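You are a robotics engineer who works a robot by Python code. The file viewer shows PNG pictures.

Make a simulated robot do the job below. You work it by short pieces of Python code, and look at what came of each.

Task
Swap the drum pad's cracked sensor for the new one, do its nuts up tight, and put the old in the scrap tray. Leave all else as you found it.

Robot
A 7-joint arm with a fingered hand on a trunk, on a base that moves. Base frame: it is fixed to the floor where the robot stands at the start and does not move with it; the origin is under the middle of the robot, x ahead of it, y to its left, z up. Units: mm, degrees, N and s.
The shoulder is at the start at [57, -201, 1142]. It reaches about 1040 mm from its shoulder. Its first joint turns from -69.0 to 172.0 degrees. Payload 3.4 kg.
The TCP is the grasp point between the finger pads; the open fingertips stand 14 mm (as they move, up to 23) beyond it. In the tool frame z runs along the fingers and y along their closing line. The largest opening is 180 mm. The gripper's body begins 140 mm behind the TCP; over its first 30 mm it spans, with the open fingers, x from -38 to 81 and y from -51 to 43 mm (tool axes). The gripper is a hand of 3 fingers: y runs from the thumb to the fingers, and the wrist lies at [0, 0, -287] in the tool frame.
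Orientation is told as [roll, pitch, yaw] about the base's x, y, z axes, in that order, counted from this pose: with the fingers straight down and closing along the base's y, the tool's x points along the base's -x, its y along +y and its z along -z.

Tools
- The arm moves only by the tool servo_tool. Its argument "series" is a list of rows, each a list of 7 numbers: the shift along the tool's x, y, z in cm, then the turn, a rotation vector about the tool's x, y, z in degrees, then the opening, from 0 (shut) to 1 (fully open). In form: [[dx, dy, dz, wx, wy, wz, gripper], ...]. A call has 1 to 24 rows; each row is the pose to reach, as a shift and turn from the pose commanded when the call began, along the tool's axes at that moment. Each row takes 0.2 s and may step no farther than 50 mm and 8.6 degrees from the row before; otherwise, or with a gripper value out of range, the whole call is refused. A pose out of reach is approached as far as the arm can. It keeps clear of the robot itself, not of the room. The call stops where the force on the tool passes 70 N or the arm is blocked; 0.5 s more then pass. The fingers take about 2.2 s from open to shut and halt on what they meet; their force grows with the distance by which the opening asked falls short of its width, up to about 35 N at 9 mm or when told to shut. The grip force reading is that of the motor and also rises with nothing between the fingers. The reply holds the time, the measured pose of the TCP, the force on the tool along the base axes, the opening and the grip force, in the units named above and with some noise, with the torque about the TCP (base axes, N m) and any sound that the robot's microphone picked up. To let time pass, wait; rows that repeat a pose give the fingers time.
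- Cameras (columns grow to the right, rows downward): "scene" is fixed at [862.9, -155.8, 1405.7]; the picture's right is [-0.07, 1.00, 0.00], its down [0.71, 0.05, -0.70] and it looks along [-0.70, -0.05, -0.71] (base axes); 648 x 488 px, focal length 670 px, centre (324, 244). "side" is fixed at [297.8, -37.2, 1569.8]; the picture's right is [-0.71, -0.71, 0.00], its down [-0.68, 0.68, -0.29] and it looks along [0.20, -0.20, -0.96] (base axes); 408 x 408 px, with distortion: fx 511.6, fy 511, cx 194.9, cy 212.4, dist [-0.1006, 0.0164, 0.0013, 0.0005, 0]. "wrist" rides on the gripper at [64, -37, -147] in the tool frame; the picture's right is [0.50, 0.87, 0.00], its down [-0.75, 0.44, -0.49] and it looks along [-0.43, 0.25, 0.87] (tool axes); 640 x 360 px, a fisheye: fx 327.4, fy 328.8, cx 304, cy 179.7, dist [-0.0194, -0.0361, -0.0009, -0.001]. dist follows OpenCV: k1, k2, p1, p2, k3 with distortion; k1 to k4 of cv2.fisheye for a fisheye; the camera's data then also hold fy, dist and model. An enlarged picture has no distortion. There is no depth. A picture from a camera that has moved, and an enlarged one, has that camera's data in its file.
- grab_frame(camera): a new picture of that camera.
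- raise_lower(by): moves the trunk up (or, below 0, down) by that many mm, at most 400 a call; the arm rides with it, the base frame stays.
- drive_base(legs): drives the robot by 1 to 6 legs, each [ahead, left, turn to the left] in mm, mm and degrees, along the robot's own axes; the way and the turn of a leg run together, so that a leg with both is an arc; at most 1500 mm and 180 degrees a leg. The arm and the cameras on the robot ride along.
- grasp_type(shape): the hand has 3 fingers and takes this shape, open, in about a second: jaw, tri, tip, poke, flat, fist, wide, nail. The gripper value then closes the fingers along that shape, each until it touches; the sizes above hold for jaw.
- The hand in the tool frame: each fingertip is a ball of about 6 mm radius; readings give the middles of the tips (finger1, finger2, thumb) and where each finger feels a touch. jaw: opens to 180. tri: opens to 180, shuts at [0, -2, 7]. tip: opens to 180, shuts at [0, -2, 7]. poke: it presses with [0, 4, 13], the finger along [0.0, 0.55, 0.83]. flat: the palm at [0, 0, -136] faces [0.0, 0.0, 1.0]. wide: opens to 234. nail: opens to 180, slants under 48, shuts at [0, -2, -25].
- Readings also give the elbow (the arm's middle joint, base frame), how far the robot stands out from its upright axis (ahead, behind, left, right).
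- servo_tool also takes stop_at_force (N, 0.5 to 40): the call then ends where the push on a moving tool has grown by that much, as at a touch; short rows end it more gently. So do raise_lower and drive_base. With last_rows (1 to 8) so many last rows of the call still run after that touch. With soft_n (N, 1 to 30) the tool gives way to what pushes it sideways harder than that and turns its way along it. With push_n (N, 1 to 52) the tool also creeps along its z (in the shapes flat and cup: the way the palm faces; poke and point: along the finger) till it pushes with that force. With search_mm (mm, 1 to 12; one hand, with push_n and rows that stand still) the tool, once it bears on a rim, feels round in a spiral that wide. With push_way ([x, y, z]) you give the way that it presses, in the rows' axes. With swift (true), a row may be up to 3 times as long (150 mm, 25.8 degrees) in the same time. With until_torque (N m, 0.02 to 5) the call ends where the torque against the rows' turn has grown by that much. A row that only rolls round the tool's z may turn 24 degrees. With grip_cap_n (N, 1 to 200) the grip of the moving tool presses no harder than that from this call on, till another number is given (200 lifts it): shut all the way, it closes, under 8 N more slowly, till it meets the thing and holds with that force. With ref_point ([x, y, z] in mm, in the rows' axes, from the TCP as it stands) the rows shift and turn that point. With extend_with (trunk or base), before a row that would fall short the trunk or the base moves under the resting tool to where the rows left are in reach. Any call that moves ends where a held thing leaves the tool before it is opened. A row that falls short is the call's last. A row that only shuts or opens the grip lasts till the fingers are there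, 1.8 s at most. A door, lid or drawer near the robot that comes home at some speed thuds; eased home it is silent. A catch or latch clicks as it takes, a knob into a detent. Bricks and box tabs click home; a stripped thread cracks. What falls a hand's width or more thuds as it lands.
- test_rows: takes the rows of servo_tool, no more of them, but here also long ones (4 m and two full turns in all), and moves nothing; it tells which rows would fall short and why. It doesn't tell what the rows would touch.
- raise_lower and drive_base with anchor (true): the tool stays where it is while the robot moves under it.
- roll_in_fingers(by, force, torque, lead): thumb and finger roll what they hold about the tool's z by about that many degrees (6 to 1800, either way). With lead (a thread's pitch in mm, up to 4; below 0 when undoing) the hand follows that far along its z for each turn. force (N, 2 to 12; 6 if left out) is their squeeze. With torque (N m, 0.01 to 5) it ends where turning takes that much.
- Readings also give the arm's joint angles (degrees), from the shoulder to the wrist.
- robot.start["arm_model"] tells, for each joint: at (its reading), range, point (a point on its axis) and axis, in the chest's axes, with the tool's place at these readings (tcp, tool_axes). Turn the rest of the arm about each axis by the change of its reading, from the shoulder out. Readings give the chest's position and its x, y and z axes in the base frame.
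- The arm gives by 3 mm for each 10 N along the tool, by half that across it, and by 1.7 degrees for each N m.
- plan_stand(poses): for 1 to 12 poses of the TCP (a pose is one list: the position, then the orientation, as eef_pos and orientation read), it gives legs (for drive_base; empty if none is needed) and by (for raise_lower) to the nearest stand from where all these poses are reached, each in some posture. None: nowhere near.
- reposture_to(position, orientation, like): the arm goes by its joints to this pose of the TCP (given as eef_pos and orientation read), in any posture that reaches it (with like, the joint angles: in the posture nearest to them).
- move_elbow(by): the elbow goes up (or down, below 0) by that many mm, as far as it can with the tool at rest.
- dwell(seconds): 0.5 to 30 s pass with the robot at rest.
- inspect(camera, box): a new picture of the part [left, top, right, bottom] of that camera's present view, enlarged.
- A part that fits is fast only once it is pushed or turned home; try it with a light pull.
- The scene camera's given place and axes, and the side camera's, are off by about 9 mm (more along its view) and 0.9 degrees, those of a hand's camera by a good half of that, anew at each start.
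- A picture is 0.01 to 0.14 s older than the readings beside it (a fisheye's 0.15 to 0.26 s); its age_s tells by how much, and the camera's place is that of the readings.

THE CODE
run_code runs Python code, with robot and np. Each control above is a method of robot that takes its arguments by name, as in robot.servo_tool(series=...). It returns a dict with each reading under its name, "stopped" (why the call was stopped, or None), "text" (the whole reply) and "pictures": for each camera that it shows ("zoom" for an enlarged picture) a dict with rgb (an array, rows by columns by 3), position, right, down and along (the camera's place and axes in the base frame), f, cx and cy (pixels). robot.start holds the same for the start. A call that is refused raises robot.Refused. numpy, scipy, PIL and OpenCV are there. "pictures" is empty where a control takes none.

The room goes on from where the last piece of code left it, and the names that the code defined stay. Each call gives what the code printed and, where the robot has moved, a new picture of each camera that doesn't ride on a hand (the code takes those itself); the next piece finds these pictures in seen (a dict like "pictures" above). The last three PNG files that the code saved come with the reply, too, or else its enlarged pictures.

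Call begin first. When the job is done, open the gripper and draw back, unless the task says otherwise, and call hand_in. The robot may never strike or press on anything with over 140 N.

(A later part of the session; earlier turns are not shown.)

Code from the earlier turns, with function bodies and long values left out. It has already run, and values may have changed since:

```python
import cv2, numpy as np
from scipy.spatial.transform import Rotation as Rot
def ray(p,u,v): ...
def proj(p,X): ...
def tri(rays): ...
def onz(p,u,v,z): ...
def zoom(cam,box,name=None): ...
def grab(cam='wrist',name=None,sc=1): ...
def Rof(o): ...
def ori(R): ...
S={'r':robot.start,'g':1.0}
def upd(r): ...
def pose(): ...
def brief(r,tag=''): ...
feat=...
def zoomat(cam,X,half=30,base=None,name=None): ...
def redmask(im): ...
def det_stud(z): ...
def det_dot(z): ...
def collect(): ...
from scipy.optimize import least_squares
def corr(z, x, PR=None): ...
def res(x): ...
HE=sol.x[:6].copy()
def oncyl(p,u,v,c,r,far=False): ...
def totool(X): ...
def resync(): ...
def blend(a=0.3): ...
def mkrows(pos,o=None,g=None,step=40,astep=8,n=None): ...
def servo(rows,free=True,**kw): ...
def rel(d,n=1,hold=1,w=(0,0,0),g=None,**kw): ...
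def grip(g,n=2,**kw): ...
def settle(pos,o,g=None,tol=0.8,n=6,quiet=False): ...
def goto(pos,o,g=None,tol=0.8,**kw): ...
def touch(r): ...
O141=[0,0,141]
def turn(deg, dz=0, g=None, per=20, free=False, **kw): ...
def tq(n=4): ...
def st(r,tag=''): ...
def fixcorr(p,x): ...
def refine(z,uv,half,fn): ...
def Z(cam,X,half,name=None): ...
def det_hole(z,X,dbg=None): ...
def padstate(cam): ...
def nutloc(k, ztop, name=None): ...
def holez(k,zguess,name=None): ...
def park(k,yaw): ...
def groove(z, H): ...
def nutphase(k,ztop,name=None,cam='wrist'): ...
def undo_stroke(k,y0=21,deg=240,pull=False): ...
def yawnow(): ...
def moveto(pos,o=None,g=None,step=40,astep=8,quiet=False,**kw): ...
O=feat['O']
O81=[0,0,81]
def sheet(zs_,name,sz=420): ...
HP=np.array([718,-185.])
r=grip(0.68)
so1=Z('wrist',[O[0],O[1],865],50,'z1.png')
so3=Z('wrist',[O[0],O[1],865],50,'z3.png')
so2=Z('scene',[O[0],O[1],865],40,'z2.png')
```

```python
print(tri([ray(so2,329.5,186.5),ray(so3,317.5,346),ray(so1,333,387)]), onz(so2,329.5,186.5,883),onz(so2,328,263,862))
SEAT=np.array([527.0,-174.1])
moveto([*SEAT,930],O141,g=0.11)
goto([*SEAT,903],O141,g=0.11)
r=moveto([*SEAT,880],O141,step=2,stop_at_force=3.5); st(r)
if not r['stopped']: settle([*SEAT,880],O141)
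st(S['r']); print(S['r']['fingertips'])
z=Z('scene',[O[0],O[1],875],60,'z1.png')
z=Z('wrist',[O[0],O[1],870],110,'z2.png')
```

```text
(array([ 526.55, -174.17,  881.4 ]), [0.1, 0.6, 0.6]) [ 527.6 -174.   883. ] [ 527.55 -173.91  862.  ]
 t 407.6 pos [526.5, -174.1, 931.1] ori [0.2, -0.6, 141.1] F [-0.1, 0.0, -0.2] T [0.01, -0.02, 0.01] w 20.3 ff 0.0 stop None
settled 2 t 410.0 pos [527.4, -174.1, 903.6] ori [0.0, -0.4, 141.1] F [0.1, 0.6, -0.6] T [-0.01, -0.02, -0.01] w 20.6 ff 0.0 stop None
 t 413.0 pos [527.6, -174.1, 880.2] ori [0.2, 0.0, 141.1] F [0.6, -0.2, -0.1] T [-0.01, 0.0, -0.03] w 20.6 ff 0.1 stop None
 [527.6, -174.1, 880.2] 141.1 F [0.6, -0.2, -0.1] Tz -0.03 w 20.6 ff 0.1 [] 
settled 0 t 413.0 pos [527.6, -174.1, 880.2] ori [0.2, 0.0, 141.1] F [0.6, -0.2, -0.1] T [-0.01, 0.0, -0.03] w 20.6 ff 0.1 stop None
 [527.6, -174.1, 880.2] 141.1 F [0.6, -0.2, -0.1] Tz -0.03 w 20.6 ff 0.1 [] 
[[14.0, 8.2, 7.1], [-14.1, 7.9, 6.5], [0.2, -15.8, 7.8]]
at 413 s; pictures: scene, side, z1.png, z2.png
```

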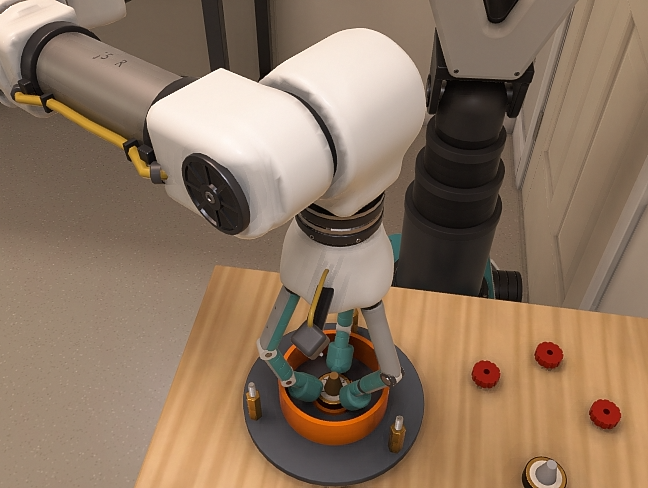

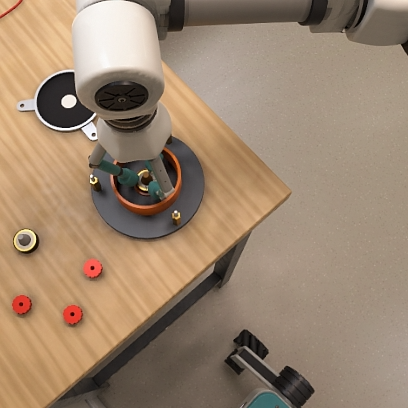

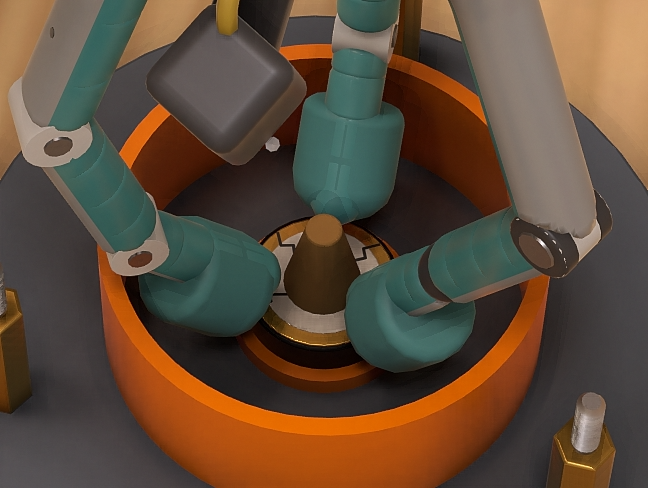

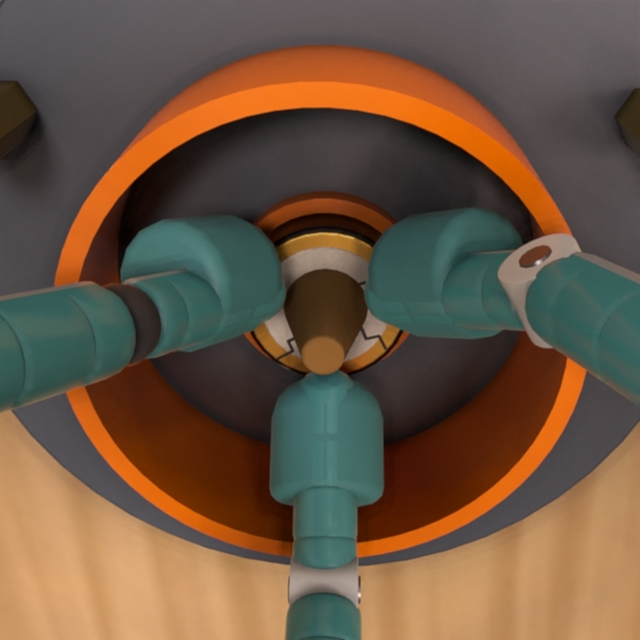

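```python
r=grip(0,grip_cap_n=5); st(r,'shut'); print(r['fingertips'])
zg=Z('wrist',[O[0],O[1],870],45,'z1.png'); zg_pose=pose()
r=rel([0,0,8],n=8,hold=2,stop_at_force=5,free=False); st(r)
z=Z('scene',[O[0],O[1],875],45,'z2.png')
if not r['stopped']:
    r=rel([0,0,45],n=12,hold=2,stop_at_force=5); st(r)
z=Z('scene',[O[0],O[1],890],60,'z3.png')
```

```text
shut [527.5, -174.1, 879.9] 141.1 F [-0.3, -0.2, -0.4] Tz 0.01 w 11.4 ff 3.5 ['touch: [[5.4, 3.1, 8.3], [-5.8, 2.9, 8.8], [0.3, -7.0, 7.7]]'] 
[[9.4, 4.7, 7.0], [-10.0, 5.5, 6.4], [0.3, -12.0, 6.4]]
 [528.4, -174.7, 888.5] 141.1 F [-0.6, 0.4, 0.1] Tz 0.03 w 13.3 ff 5.1 ['touch: [[4.9, 3.6, 8.2], [-6.3, 1.9, 7.9], [-0.8, -7.7, 6.5]]'] 
 [526.7, -173.2, 932.8] 141.1 F [-1.2, 0.6, 0.2] Tz 0.05 w 12.3 ff 4.9 ['touch: [[4.9, 3.0, 7.7], [-5.9, 3.5, 8.2], [-1.6, -7.2, 7.9]]']
at 419 s; pictures: scene, side, z1.png, z2.png, z3.png
```

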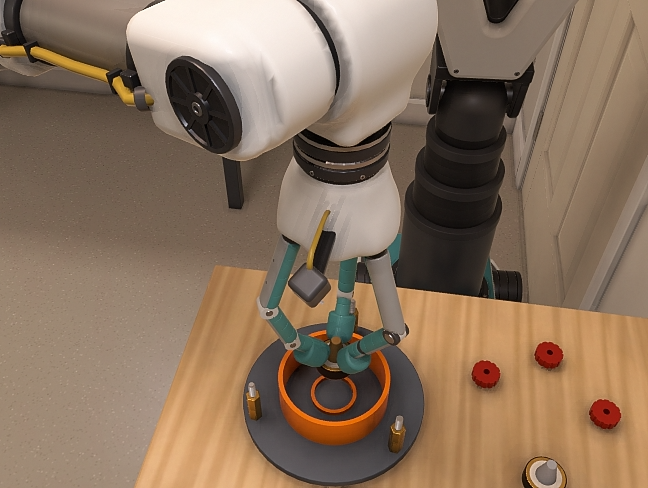

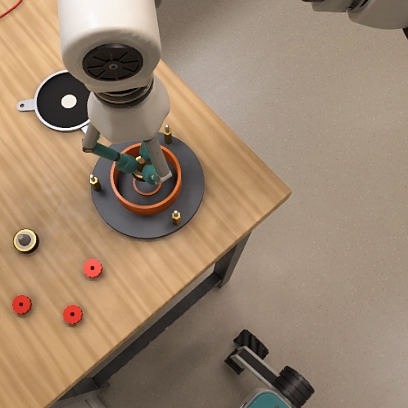

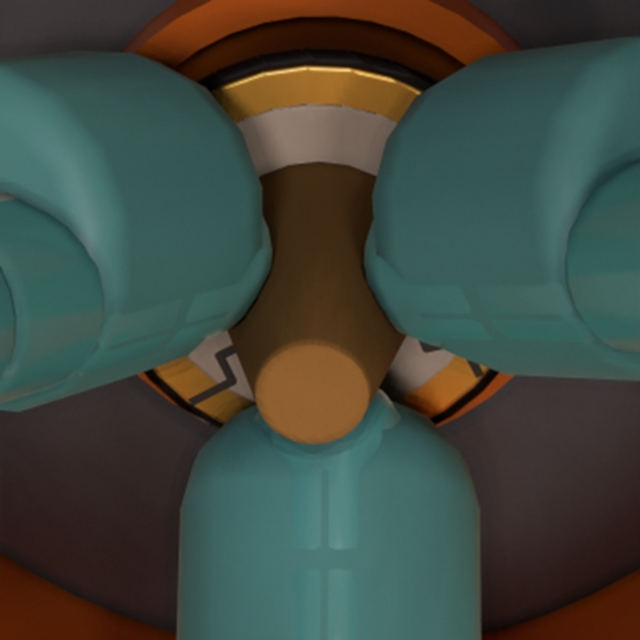

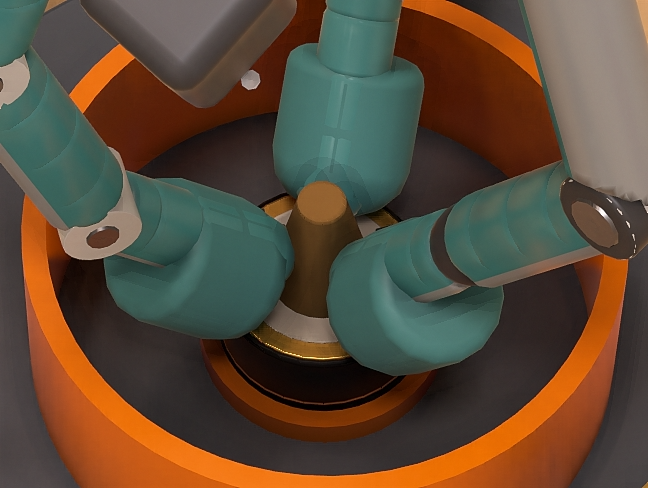

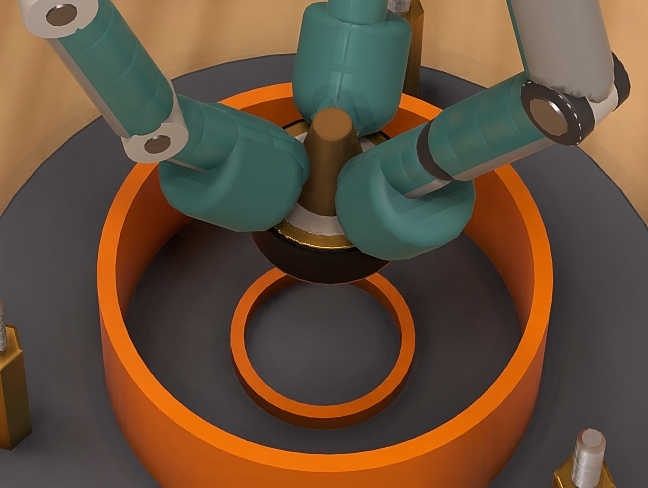

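```python
moveto([*SEAT,960],O141,step=10)
r=moveto([670,30,960],[0,0,60],step=15,astep=6); st(r)
upd(robot.dwell(seconds=0.5))
wt1=corr(grab('wrist','w1.png',1.6),HE)
r=moveto([660,110,960],[0,0,60],step=15,astep=6); st(r)
upd(robot.dwell(seconds=0.5))
wt2=corr(grab('wrist','w2.png',1.6),HE)
print(r['text'])
p,R=pose()
print(robot.test_rows(series=[[*(R.T@(np.array([760,110,950.])-p)/10),0,0,0,0],[*(R.T@(np.array([760,110,875.])-p)/10),0,0,0,0]])['text'])
print(robot.plan_stand(poses=[[765,115,950,0,0,60],[765,115,872,0,0,60]])['text'])
```

```text
t 420.2 pos [526.0, -173.2, 959.9] ori [0.2, 0.0, 141.1] F [-0.3, 0.3, -0.7] T [0.0, 0.0, 0.0] w 12.3 ff 5.0 stop None
 t 424.2 pos [672.2, 30.2, 961.6] ori [-0.3, -0.3, 60.3] F [0.0, 0.4, 0.3] T [0.02, 0.01, 0.01] w 12.3 ff 5.5 stop None
 [672.2, 30.2, 961.6] 60.3 F [0.0, 0.4, 0.3] Tz 0.01 w 12.3 ff 5.5 ['touch: [[4.8, 2.7, 7.6], [-6.8, 2.0, 7.8], [-1.0, -8.4, 8.5]]'] 
 t 426.5 pos [659.5, 109.6, 961.5] ori [-0.2, -0.1, 59.7] F [0.2, -0.2, 0.0] T [-0.03, 0.01, 0.01] w 12.4 ff 5.0 stop None
 [659.5, 109.6, 961.5] 59.7 F [0.2, -0.2, 0.0] Tz 0.01 w 12.4 ff 5.0 ['touch: [[4.9, 3.6, 8.0], [-5.6, 3.3, 8.1], [-0.8, -7.2, 7.8]]'] 
time: 426.5
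eef_pos: [659.5, 109.6, 961.5]
orientation: [-0.2, -0.1, 59.7]
ft_force: [0.2, -0.2, 0.0]
ft_torque: [-0.03, 0.01, 0.01]
gripper_width: 12.4
finger_force: 5.0
shape: tip
fingertips: [[9.4, 4.7, 7.0], [-9.9, 4.5, 7.7], [0.1, -11.9, 7.3]]
touch: [[4.9, 3.6, 8.0], [-5.6, 3.3, 8.1], [-0.8, -7.2, 7.8]]
joint angles: [104.8, -0.1, -83.7, 46.4, -89.3, 99.4, 77.2]
elbow: [440.1, -167.5, 1190.8]
joints allow a turn about the tool's z of: [90.0, -240.0]
trunk travel left (down, up): [-247.0, 295.0]
robot x, y, heading: [-3.0, -0.5, -0.1]
stands out: [759.0, 255.0, 235.0, 262.0]
chest position: [44.2, -1.6, 1139.6]
chest axes: [[0.9912, 0.0002, -0.1327], [0.0, 1.0, 0.0014], [0.1327, -0.0014, 0.9912]]
would fall short: row 1, 2 (row 1: joint 4 at its end (1 is at the shoulder); short by 34.0 mm and 0.0 degrees; the last pose is in reach with the trunk moved by -50.0 mm; with extend_with the robot looks for a place from which the rows are in reach)
fingertips at the last pose, as now bent (base frame): [[752.0, 104.0, 867.0], [761.0, 121.0, 867.0], [771.0, 104.0, 867.0]]
legs: [[75.0, -75.0, 0.0], [0.0, 0.0, 30.0]]
by: -100.0
at 427 s; pictures: scene, side, w1.png, w2.png
```

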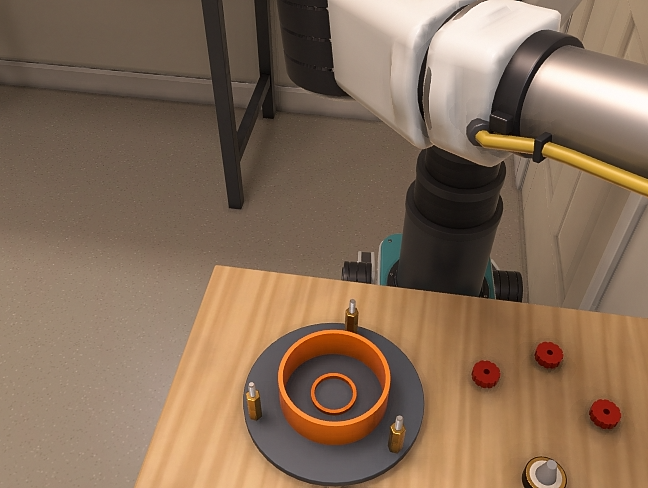

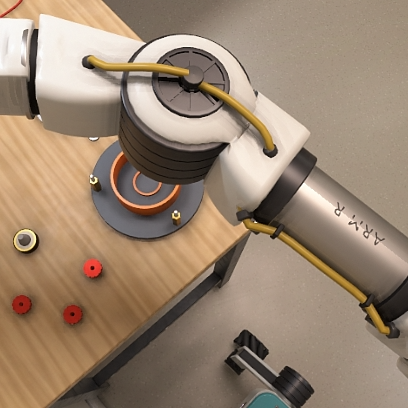

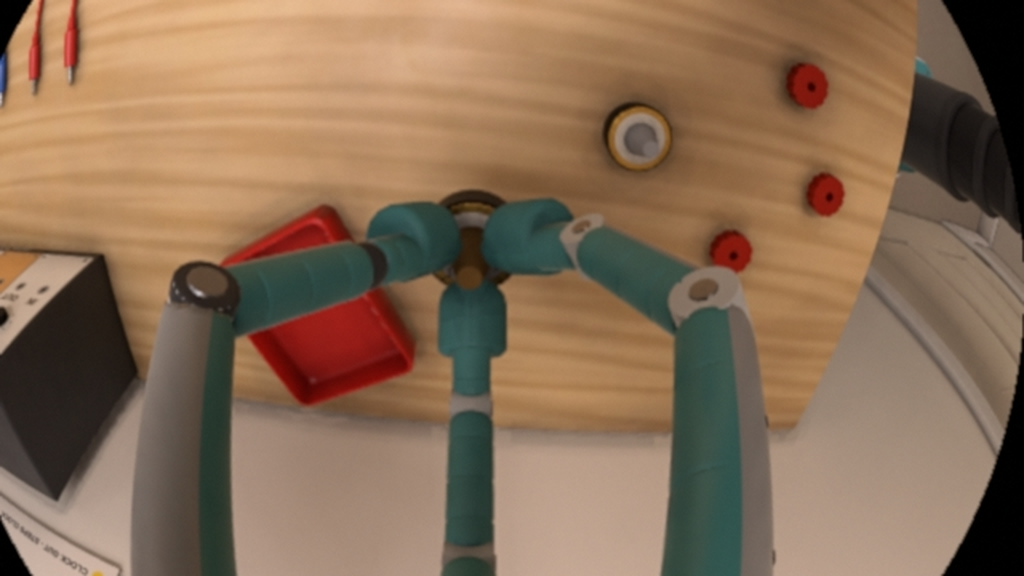

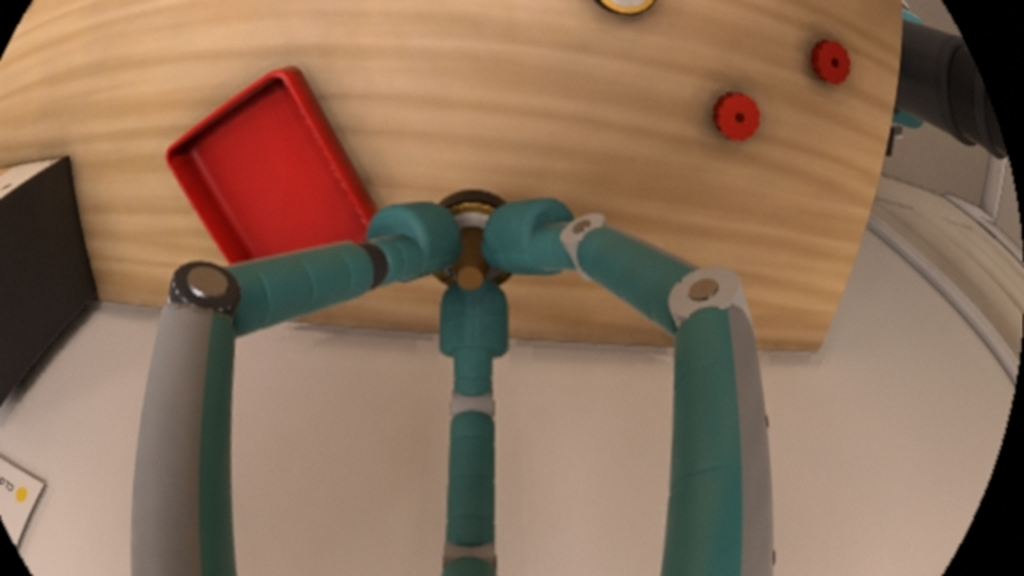

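```python
print(tri([ray(wt1,316/1.6,211/1.6),ray(wt2,281/1.6,70/1.6)]))
cs=[onz(wt2,281/1.6,70/1.6,862),onz(wt2,166/1.6,155/1.6,862),onz(wt1,305/1.6,406/1.6,862),onz(wt1,408/1.6,371/1.6,862)]
print(np.array(cs),np.mean(cs,0))
print('wall',onz(wt2,500/1.6,341/1.6,840),onz(wt2,300/1.6,324/1.6,840))
moveto([660,60,960],[0,0,60],step=15)
r=upd(robot.raise_lower(by=-110,anchor=True)); print(r['text']); resync()
p,R=pose(); T=np.mean(cs,0)
print(robot.test_rows(series=[[*(R.T@(np.array([T[0],T[1],940.])-p)/10),0,0,0,0],[*(R.T@(np.array([T[0],T[1],872.])-p)/10),0,0,0,0]])['text'])
```

```text
(array([763.35,  52.46, 845.11]), [0.4, 0.4])
[[755.66  51.04 862.  ]
 [834.83  87.27 862.  ]
 [791.37 183.89 862.  ]
 [716.51 149.86 862.  ]] [774.59 118.02 862.  ]
wall [650.02 222.62 840.  ] [778.64 211.61 840.  ]
 t 428.3 pos [660.5, 58.8, 960.9] ori [-0.1, -0.2, 59.7] F [-0.6, -0.5, -0.9] T [0.02, 0.01, 0.05] w 12.5 ff 4.9 stop None
time: 430.6
eef_pos: [661.9, 59.2, 960.1]
orientation: [-0.2, -0.2, 59.7]
ft_force: [-1.2, 0.1, -0.3]
ft_torque: [0.01, 0.0, 0.01]
gripper_width: 12.8
finger_force: 5.2
shape: tip
fingertips: [[9.4, 4.7, 7.0], [-10.0, 6.2, 7.8], [-0.3, -11.2, 5.9]]
touch: [[4.8, 2.9, 8.0], [-6.0, 2.8, 7.4], [-0.8, -7.1, 7.1]]
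joint angles: [121.7, 8.3, -77.6, 58.8, -85.2, 109.4, 83.2]
elbow: [480.9, -223.6, 1130.0]
trunk travel left (down, up): [-137.0, 405.0]
robot x, y, heading: [-2.9, -0.5, -0.1]
stands out: [767.0, 255.0, 235.0, 309.0]
chest position: [93.8, -2.8, 1031.6]
chest axes: [[0.954, 0.0006, -0.2999], [0.0, 1.0, 0.0021], [0.2999, -0.002, 0.954]]
would fall short: row 1, 2 (row 1: joint 4 at its end (1 is at the shoulder); short by 22.0 mm and 0.0 degrees; another posture of the arm reaches the last pose; with extend_with the robot looks for a place from which the rows are in reach)
fingertips at the last pose, as now bent (base frame): [[763.0, 113.0, 864.0], [772.0, 130.0, 864.0], [781.0, 113.0, 865.0]]
at 431 s; pictures: scene, side
```

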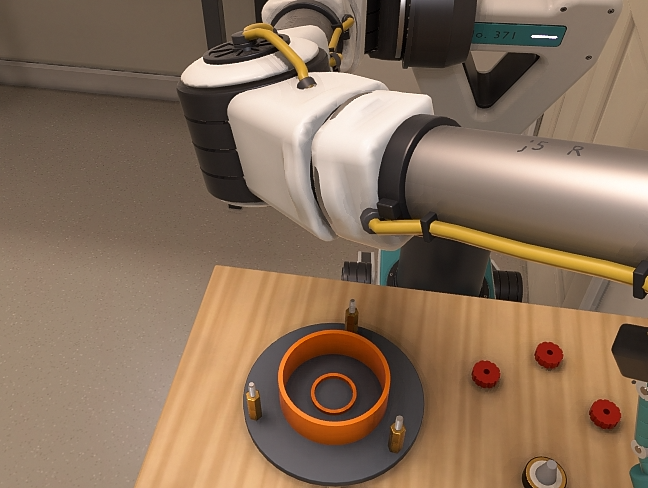

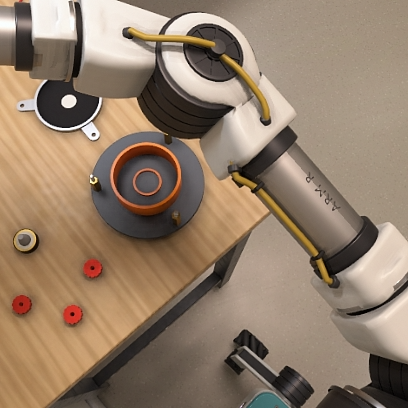

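```python
def tilt(yaw,ang,dirdeg):
    # fingers point outward along dirdeg by ang
    ax=np.array([np.sin(np.radians(dirdeg)),-np.cos(np.radians(dirdeg)),0])
    return ori(Rot.from_rotvec(ax*ang,degrees=True).as_matrix()@Rof([0,0,yaw]))
for ang in (0,3,5,7):
    o=tilt(60,ang,24); print(ang,o,Rof(o)[:,2])
    rows=mkrows([700,70,915],o,n=1)+mkrows([769,104,912],o,n=1)+mkrows([769,104,870],o,n=1)
    print(robot.test_rows(series=[[float(x) for x in q] for q in rows])['text'])
```

```text
0 [ 0.  0. 60.] [ 0.  0. -1.]
would fall short: row 2 (row 2: joint 4 at its end (1 is at the shoulder); short by 5.0 mm and 0.0 degrees; another posture of the arm reaches the last pose; with extend_with the robot looks for a place from which the rows are in reach)
fingertips at the last pose, as now bent (base frame): [[758.0, 99.0, 862.0], [766.0, 116.0, 862.0], [776.0, 99.0, 863.0]]
3 [-1.76 -2.43 60.04] [ 0.05  0.02 -1.  ]
every row is in reach
fingertips at the last pose, as now bent (base frame): [[758.0, 99.0, 862.0], [767.0, 116.0, 863.0], [776.0, 99.0, 864.0]]
5 [-2.94 -4.04 60.1 ] [ 0.08  0.04 -1.  ]
every row is in reach
fingertips at the last pose, as now bent (base frame): [[758.0, 99.0, 861.0], [767.0, 116.0, 863.0], [776.0, 99.0, 864.0]]
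7 [-4.13 -5.66 60.2 ] [ 0.11  0.05 -0.99]
every row is in reach
fingertips at the last pose, as now bent (base frame): [[758.0, 99.0, 861.0], [767.0, 116.0, 863.0], [777.0, 99.0, 864.0]]
at 431 s; pictures: scene, side
```

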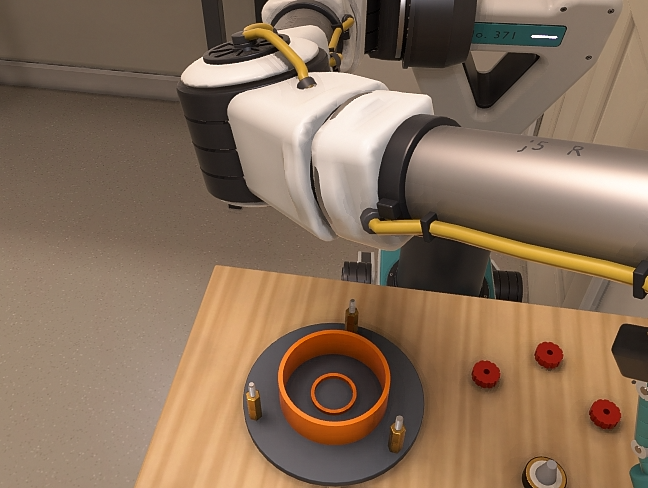

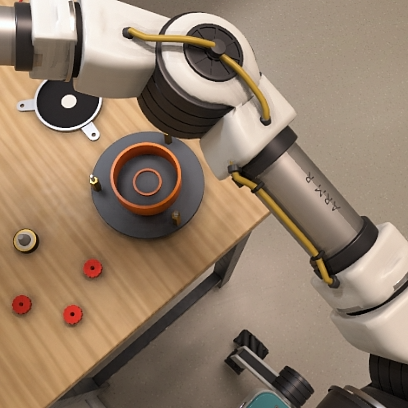

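```python
oT=tilt(60,4,24)
r=moveto([700,70,922],oT,step=12); 
r=moveto([769,105,918],oT,step=8,stop_at_force=5); st(r)
upd(robot.dwell(seconds=0.5))
wt3=corr(grab('wrist','w1.png',1.6),HE)
```

```text
t 432.1 pos [699.0, 70.5, 921.6] ori [-2.1, -3.3, 60.2] F [0.2, 0.5, -0.1] T [0.03, 0.0, 0.0] w 12.8 ff 5.1 stop None
 t 436.6 pos [766.0, 104.2, 918.3] ori [-2.1, -3.4, 60.2] F [0.2, 0.5, 0.0] T [0.03, 0.03, 0.01] w 12.6 ff 5.3 stop None
 [766.0, 104.2, 918.3] 60.2 F [0.2, 0.5, 0.0] Tz 0.01 w 12.6 ff 5.3 ['touch: [[4.7, 2.3, 7.5], [-6.3, 2.7, 8.2], [0.0, -7.3, 7.2]]']
at 437 s; pictures: scene, side, w1.png
```

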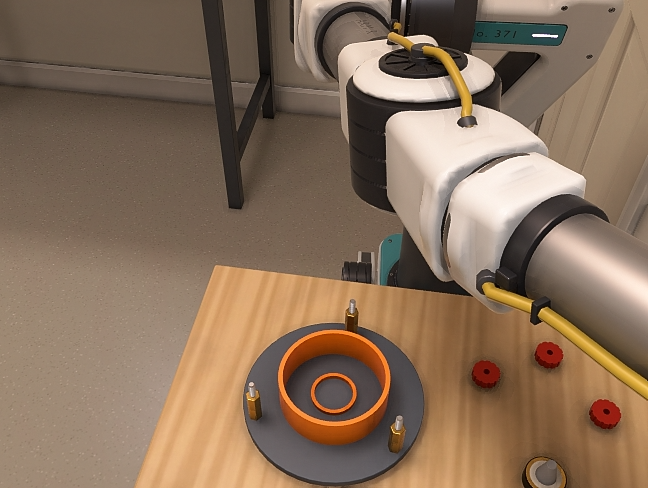

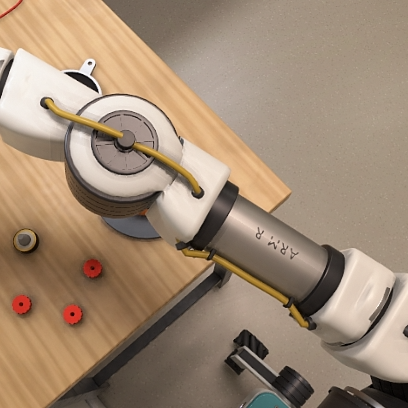

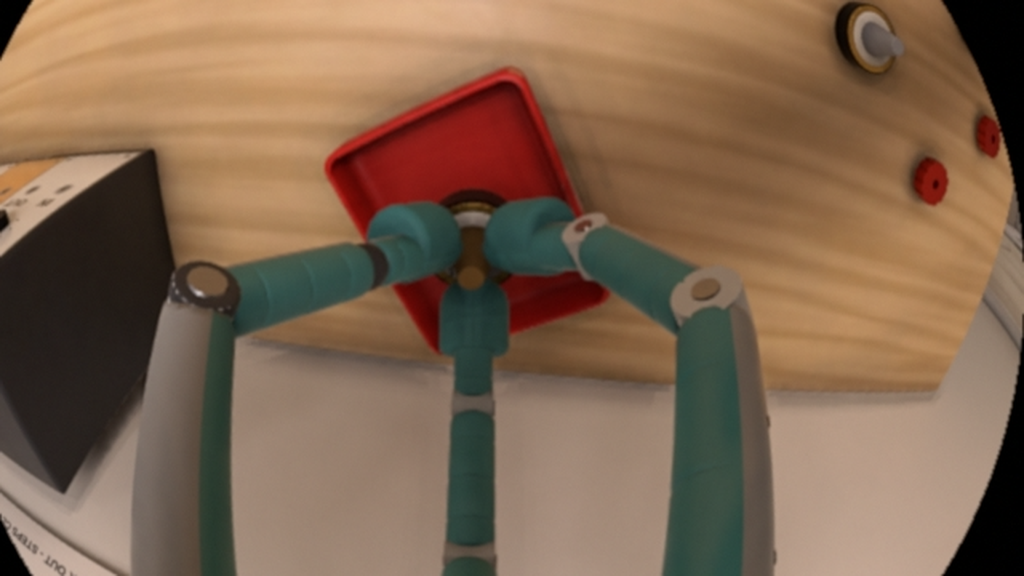

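```python
print(tri([ray(wt3,514/1.6,66/1.6),ray(wt2,281/1.6,70/1.6)]),tri([ray(wt3,324/1.6,161/1.6),ray(wt2,166/1.6,155/1.6)]),tri([ray(wt3,611/1.6,297/1.6),ray(wt1,408/1.6,371/1.6)]))
oT2=tilt(60,2,24)
r=moveto([770,108,886],oT2,step=3,stop_at_force=4); st(r)
if not r['stopped']:
    r=moveto([770,108,868],oT2,step=0.8,stop_at_force=3); st(r)
wt4=corr(grab('wrist','w1.png',1.6),HE)
```

```text
(array([756.08,  49.08, 860.15]), [2.1, 2.1]) (array([834.31,  85.92, 861.64]), [1.5, 1.5]) (array([713.24, 136.14, 877.52]), [0.8, 0.8])
 t 439.8 pos [768.4, 106.9, 885.6] ori [-1.1, -1.5, 60.2] F [-0.3, 0.3, -0.3] T [-0.03, 0.01, 0.0] w 12.6 ff 4.8 stop None
 [768.4, 106.9, 885.6] 60.2 F [-0.3, 0.3, -0.3] Tz 0.0 w 12.6 ff 4.8 ['touch: [[4.4, 3.8, 7.9], [-5.3, 3.3, 7.3], [-0.5, -7.5, 6.9]]'] 
 t 444.2 pos [768.5, 107.7, 874.8] ori [-0.9, -1.5, 60.2] F [0.2, 0.9, 0.4] T [0.03, -0.02, -0.02] w 12.6 ff 5.0 stop stopped in row 19: the force on the tool changed by as much as was asked; the commanded pose now lies on the row's line, as far along as the tool got
 [768.5, 107.7, 874.8] 60.2 F [0.2, 0.9, 0.4] Tz -0.02 w 12.6 ff 5.0 ['touch: [[5.3, 3.0, 8.2], [-6.4, 3.4, 7.7], [0.4, -7.1, 7.0]]'] stopped in row 19: the force on the tool changed by as much as was asked; the commanded pose now lies on the row's line, as far along as the tool got
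at 444 s; pictures: scene, side, w1.png
```

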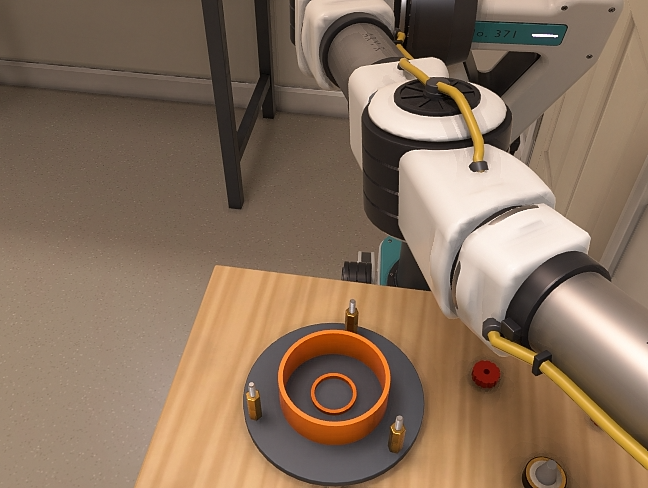

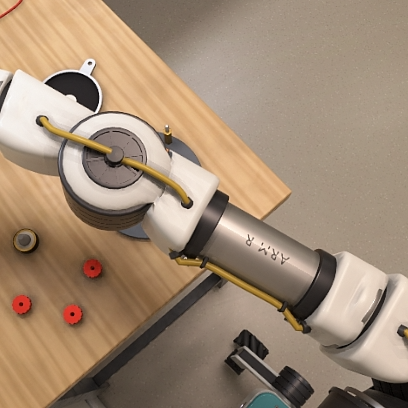

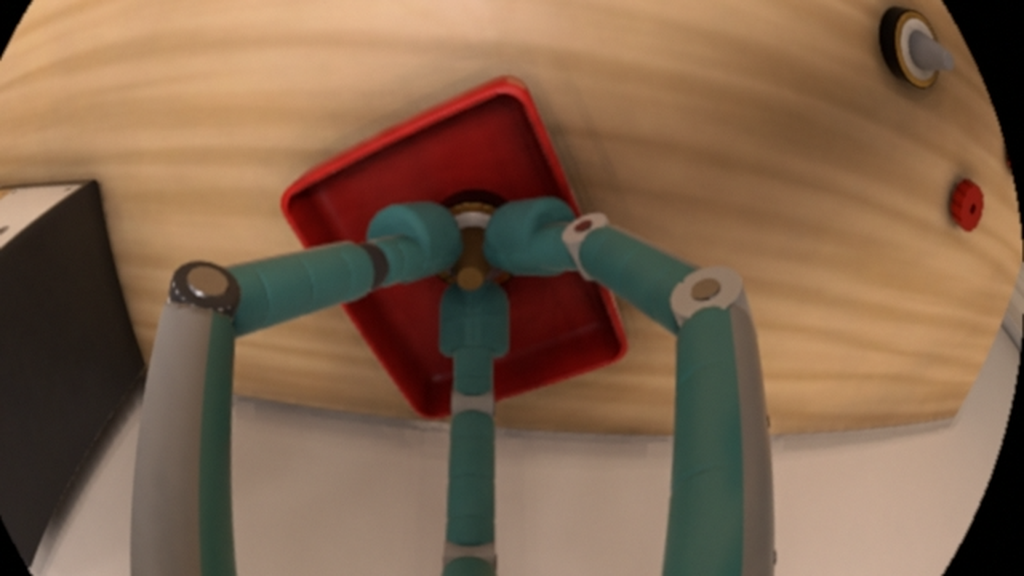

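```python
st(grip(0.12))
r=moveto([767,107,908],oT,step=5); 
r=moveto([700,70,935],oT,step=15)
w=grab('wrist','w1.png',1.6)
r=moveto([620,20,950],[0,0,81],step=20)
r=upd(robot.raise_lower(by=110,anchor=True)); brief(r); resync()
N=np.array([592,13.,860])
moveto([595,12,930],O141); upd(robot.dwell(seconds=0.5))
n1=Z('wrist',N,45,'z1.png')
n2=Z('side',N,22,'z2.png')
```

```text
[768.8, 108.1, 873.8] 60.3 F [-0.2, 0.4, 0.0] Tz -0.01 w 22.4 ff 0.0 [] 
 t 447.2 pos [766.6, 107.7, 906.7] ori [-2.5, -3.1, 59.9] F [0.3, 0.0, 0.3] T [-0.03, 0.0, -0.01] w 23.1 ff 0.1 stop None
 t 449.6 pos [699.5, 70.6, 932.9] ori [-2.5, -3.1, 59.9] F [1.0, -0.3, -0.1] T [0.0, 0.0, 0.01] w 23.1 ff 0.2 stop None
 t 451.4 pos [617.6, 21.2, 949.3] ori [-0.1, 0.3, 81.1] F [0.2, -0.6, 0.0] T [0.0, -0.01, -0.02] w 23.1 ff 0.1 stop None
 t 453.9 pos [619.5, 20.4, 948.6] ori [0.0, 0.3, 81.0] F [-0.1, 0.5, 0.6] T [-0.02, -0.01, 0.02] w 23.1 ff 0.2 stop None
 t 456.0 pos [593.7, 12.8, 929.3] ori [0.0, 0.0, 140.9] F [0.0, -0.3, 0.2] T [0.02, 0.01, 0.01] w 23.1 ff 0.0 stop None
at 457 s; pictures: scene, side, w1.png, z1.png, z2.png
```

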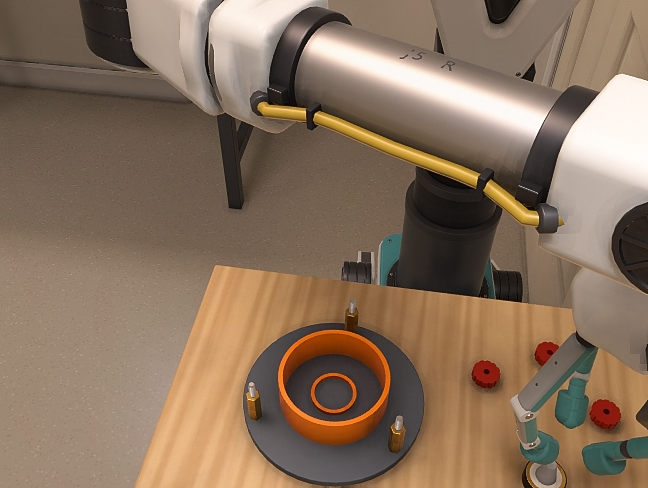

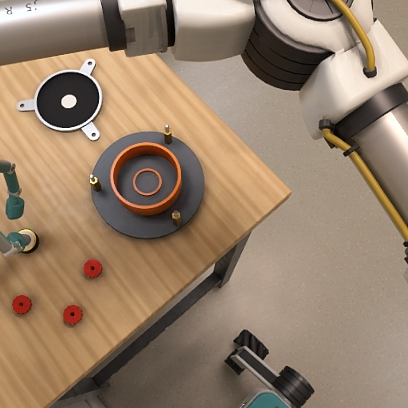

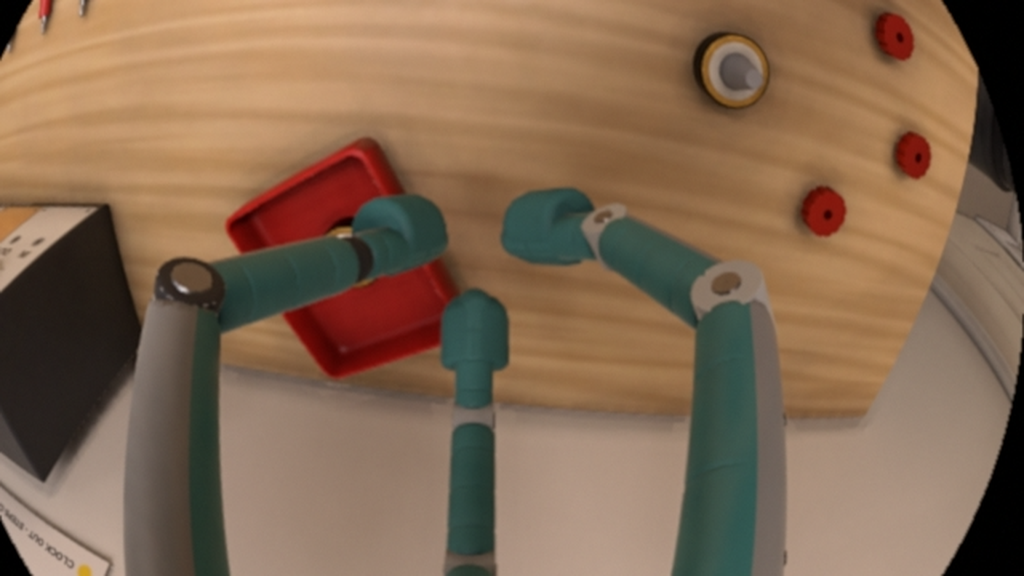

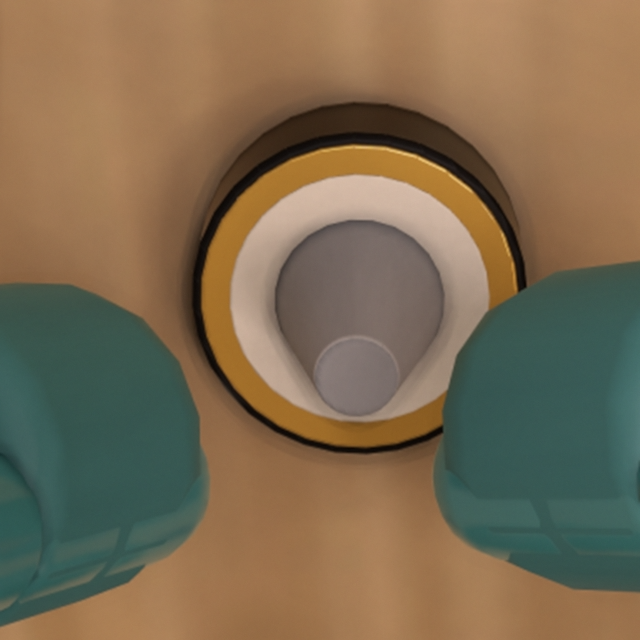

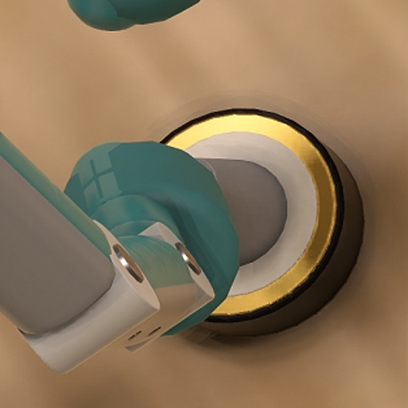

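```python
a=onz(n1,357,376,874.5); b=onz(n1,360,299,854); print(a,b)
NP=(a[:2]+b[:2])/2
goto([*NP,890],O141,g=0.12,step=10)
r=moveto([*NP,871.5],O141,step=2,stop_at_force=3.5); st(r)
if not r['stopped']: settle([*NP,871.5],O141,tol=0.6)
n3=Z('wrist',[*NP,862],45,'z1.png')
r=grip(0,grip_cap_n=5); st(r,'shut'); print(r['fingertips'])
n4=Z('wrist',[*NP,862],45,'z2.png'); n4_pose=pose()
r=rel([0,0,30],n=12,hold=2); st(r)
n5=Z('wrist',pose()[0]-[0,0,10],45,'z3.png')
```

```text
[592.59   9.69 874.5 ] [592.72   9.77 854.  ]
settled 2 t 459.3 pos [593.0, 9.1, 890.3] ori [0.0, -0.1, 140.8] F [0.7, -0.7, 0.1] T [-0.04, -0.02, 0.01] w 23.1 ff 0.1 stop None
 t 461.7 pos [592.1, 8.6, 870.1] ori [0.0, -0.1, 140.8] F [-0.3, -0.6, -0.1] T [-0.03, 0.0, 0.01] w 23.1 ff 0.1 stop None
 [592.1, 8.6, 870.1] 140.8 F [-0.3, -0.6, -0.1] Tz 0.01 w 23.1 ff 0.1 [] 
settled 4 t 464.7 pos [592.4, 9.9, 872.4] ori [-0.3, 0.1, 141.3] F [-0.5, -0.4, -0.5] T [0.01, 0.01, -0.01] w 23.1 ff 0.0 stop None
shut [592.5, 9.9, 872.5] 141.3 F [0.5, -0.1, 0.5] Tz 0.0 w 10.3 ff 3.7 ['touch: [[5.4, 1.8, 7.4], [-5.4, 1.6, 7.1], [-0.1, -7.6, 8.0]]'] 
[[7.5, 4.5, 6.9], [-8.0, 5.5, 6.9], [-0.1, -12.4, 7.7]]
 [592.7, 11.1, 901.4] 141.3 F [0.8, -0.5, -0.5] Tz 0.01 w 9.9 ff 3.2 ['touch: [[4.8, 1.4, 7.8], [-5.6, 1.6, 8.1], [-0.1, -6.4, 8.2]]']
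at 469 s; pictures: scene, side, z1.png, z2.png, z3.png
```

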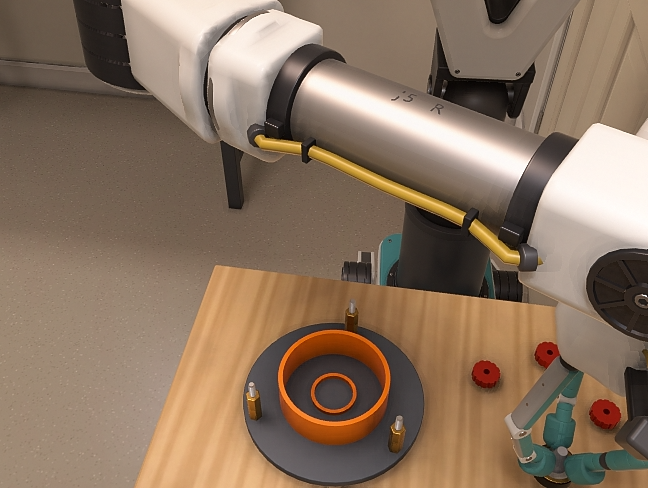

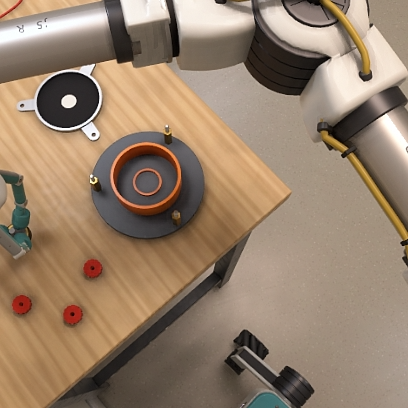

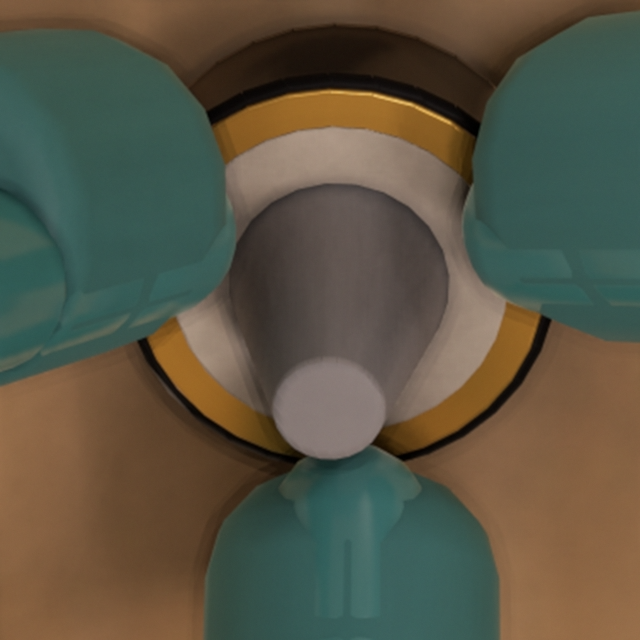

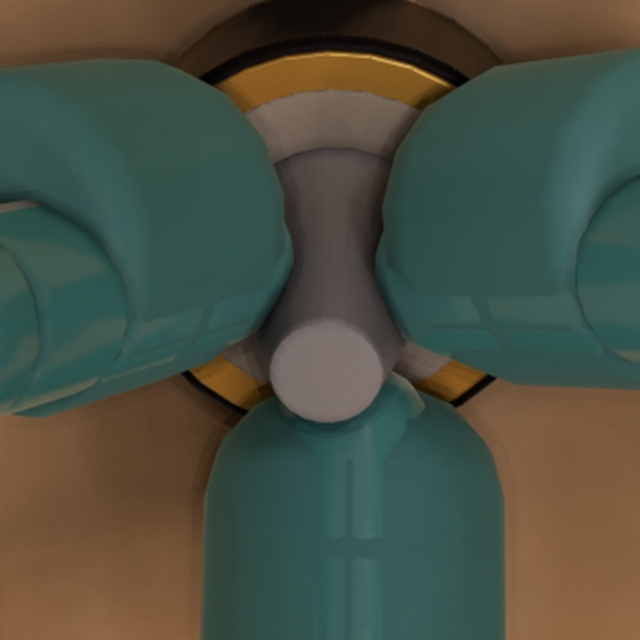

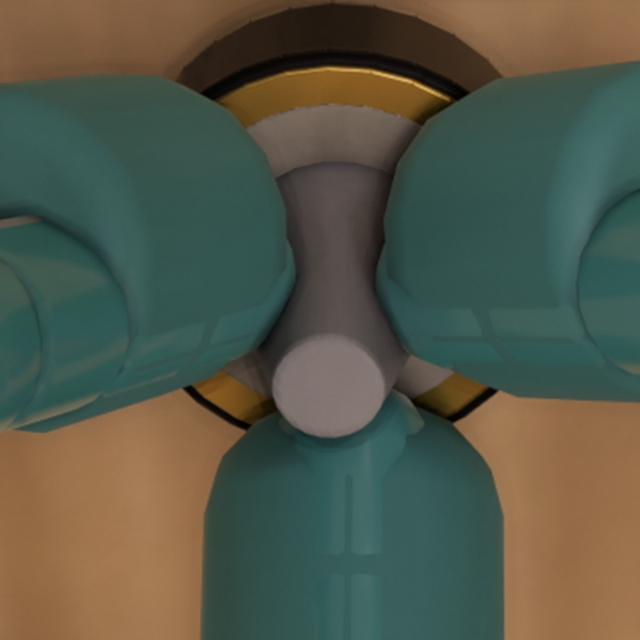

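```python
def intool(z,uv,PR,zt):
    o,d=ray(z,*uv); p,R=PR; o=R.T@(o-p); d=R.T@d; return o+d*(zt-o[2])/d[2]
print('old tip',intool(zg,(313,392),zg_pose,-2.5),'new',intool(n5,(328,385),pose(),-2))
moveto([*NP,960],O141,step=12)
ring_s=Z('scene',[*SEAT,852],28,'z1.png')
def ringfit(z,zr):
    im=z['rgb'].astype(float); m=(im[...,0]>1.8*im[...,2])&(im[...,0]>0.8*np.percentile(im[...,0],93))
    v,u=np.nonzero(m); P=np.array([onz(z,a+.5,b+.5,zr)[:2] for a,b in zip(u[::7],v[::7])])
    P=P[np.abs(np.linalg.norm(P-SEAT,axis=1)-19.5)<4]
    s=least_squares(lambda x:np.linalg.norm(P-x[:2],axis=1)-x[2],[*SEAT,19.5]); return s.x
print([ringfit(ring_s,z) for z in(851,852,853)])
moveto([*SEAT,960],O141,step=15)
moveto([*SEAT,900],O141,step=8)
goto([527.3,-174.0,888],O141,step=2,tol=0.6,stop_at_force=4)
s1=Z('scene',[O[0],O[1],865],40,'z2.png')
s2=Z('wrist',[O[0],O[1],865],55,'z3.png')
```

```text
old tip [ 0.37 -0.89 -2.5 ] new [ 1.65 -0.34 -2.  ]
 t 470.5 pos [590.7, 10.8, 959.3] ori [0.2, 0.0, 140.7] F [0.3, 0.4, 0.6] T [-0.01, 0.0, 0.02] w 9.9 ff 3.1 stop None
[array([ 525.43, -173.83,   19.64]), array([ 526.03, -173.8 ,   19.61]), array([ 526.64, -173.77,   19.57])]
 t 473.8 pos [526.4, -174.5, 959.4] ori [0.1, -0.1, 140.7] F [0.0, 0.1, 0.0] T [-0.06, 0.0, 0.01] w 9.9 ff 3.0 stop None
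 t 475.9 pos [526.7, -174.6, 900.8] ori [0.2, -0.1, 140.7] F [-0.5, -1.0, 0.3] T [-0.04, -0.02, -0.02] w 9.9 ff 3.8 stop None
settled 2 t 479.4 pos [527.8, -174.1, 887.5] ori [-0.1, 0.1, 141.2] F [-0.2, -0.1, -1.0] T [0.03, 0.03, -0.01] w 9.9 ff 3.2 stop None
at 479 s; pictures: scene, side, z1.png, z2.png, z3.png
```

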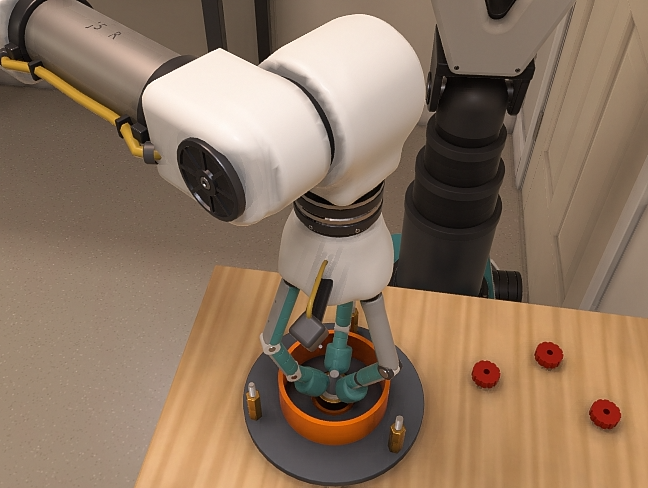

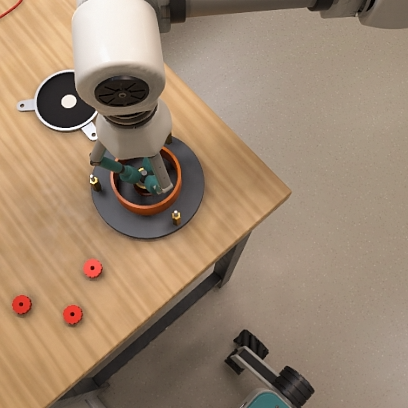

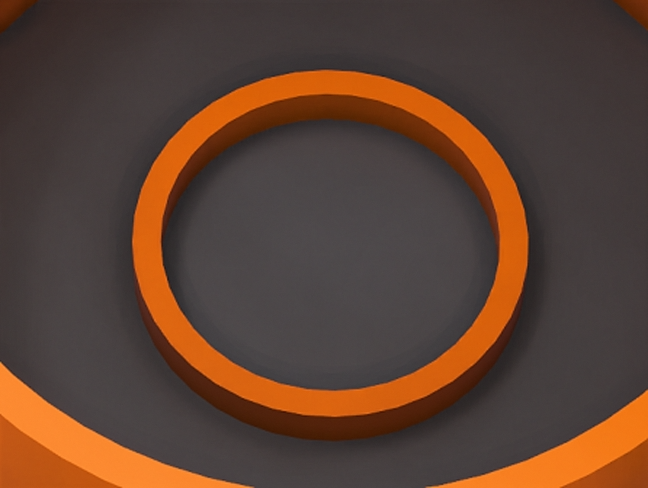

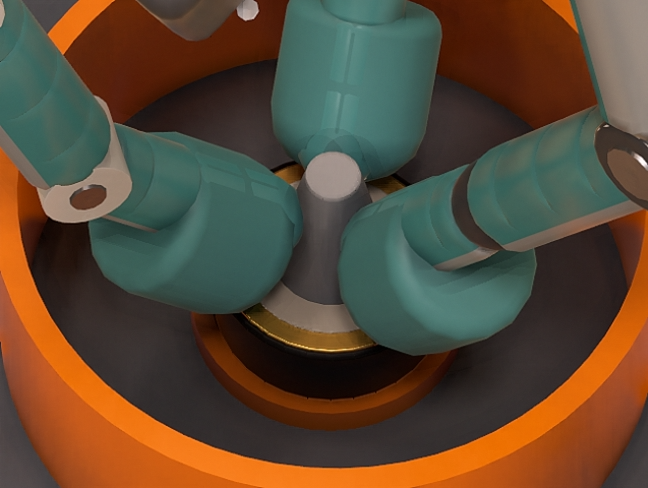

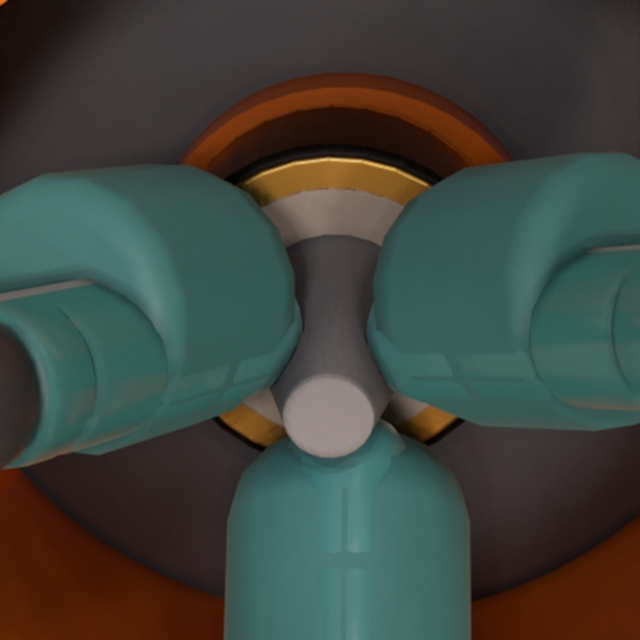

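```python
p,_=pose()
tp=onz(s1,333,178,p[2]+2); print(tp,tp-p, onz(s2,328,415,p[2]+2)-p)
TG=np.array([525.6,-173.5])
goto([*TG,888],O141,step=2,tol=0.5)
s1=Z('scene',[O[0],O[1],865],40,'z1.png')
r=moveto([*TG,877.5],O141,step=0.8,stop_at_force=3); st(r)
s2=Z('scene',[O[0],O[1],865],40,'z2.png')
s3=Z('wrist',[O[0],O[1],865],55,'z3.png')
```

```text
[ 530.29 -173.41  889.5 ] [2.49 0.69 2.  ] [ 2.34 -1.69  2.  ]
settled 5 t 484.0 pos [525.0, -173.3, 888.0] ori [-0.1, 0.0, 141.2] F [-0.1, -0.2, 0.5] T [0.01, -0.01, 0.03] w 9.9 ff 3.3 stop None
 t 485.5 pos [526.5, -172.6, 886.4] ori [-0.1, 0.0, 141.2] F [0.7, -0.4, 2.0] T [0.0, 0.02, 0.0] w 9.0 ff 4.5 stop stopped in row 5: the force on the tool changed by as much as was asked; the commanded pose now lies on the row's line, as far along as the tool got
 [526.5, -172.6, 886.4] 141.2 F [0.7, -0.4, 2.0] Tz 0.0 w 9.0 ff 4.5 ['touch: [[5.1, 2.2, 8.4], [-4.9, 2.2, 9.5], [-0.1, -7.4, 8.0]]'] stopped in row 5: the force on the tool changed by as much as was asked; the commanded pose now lies on the row's line, as far along as the tool got
at 485 s; pictures: scene, side, z1.png, z2.png, z3.png
```

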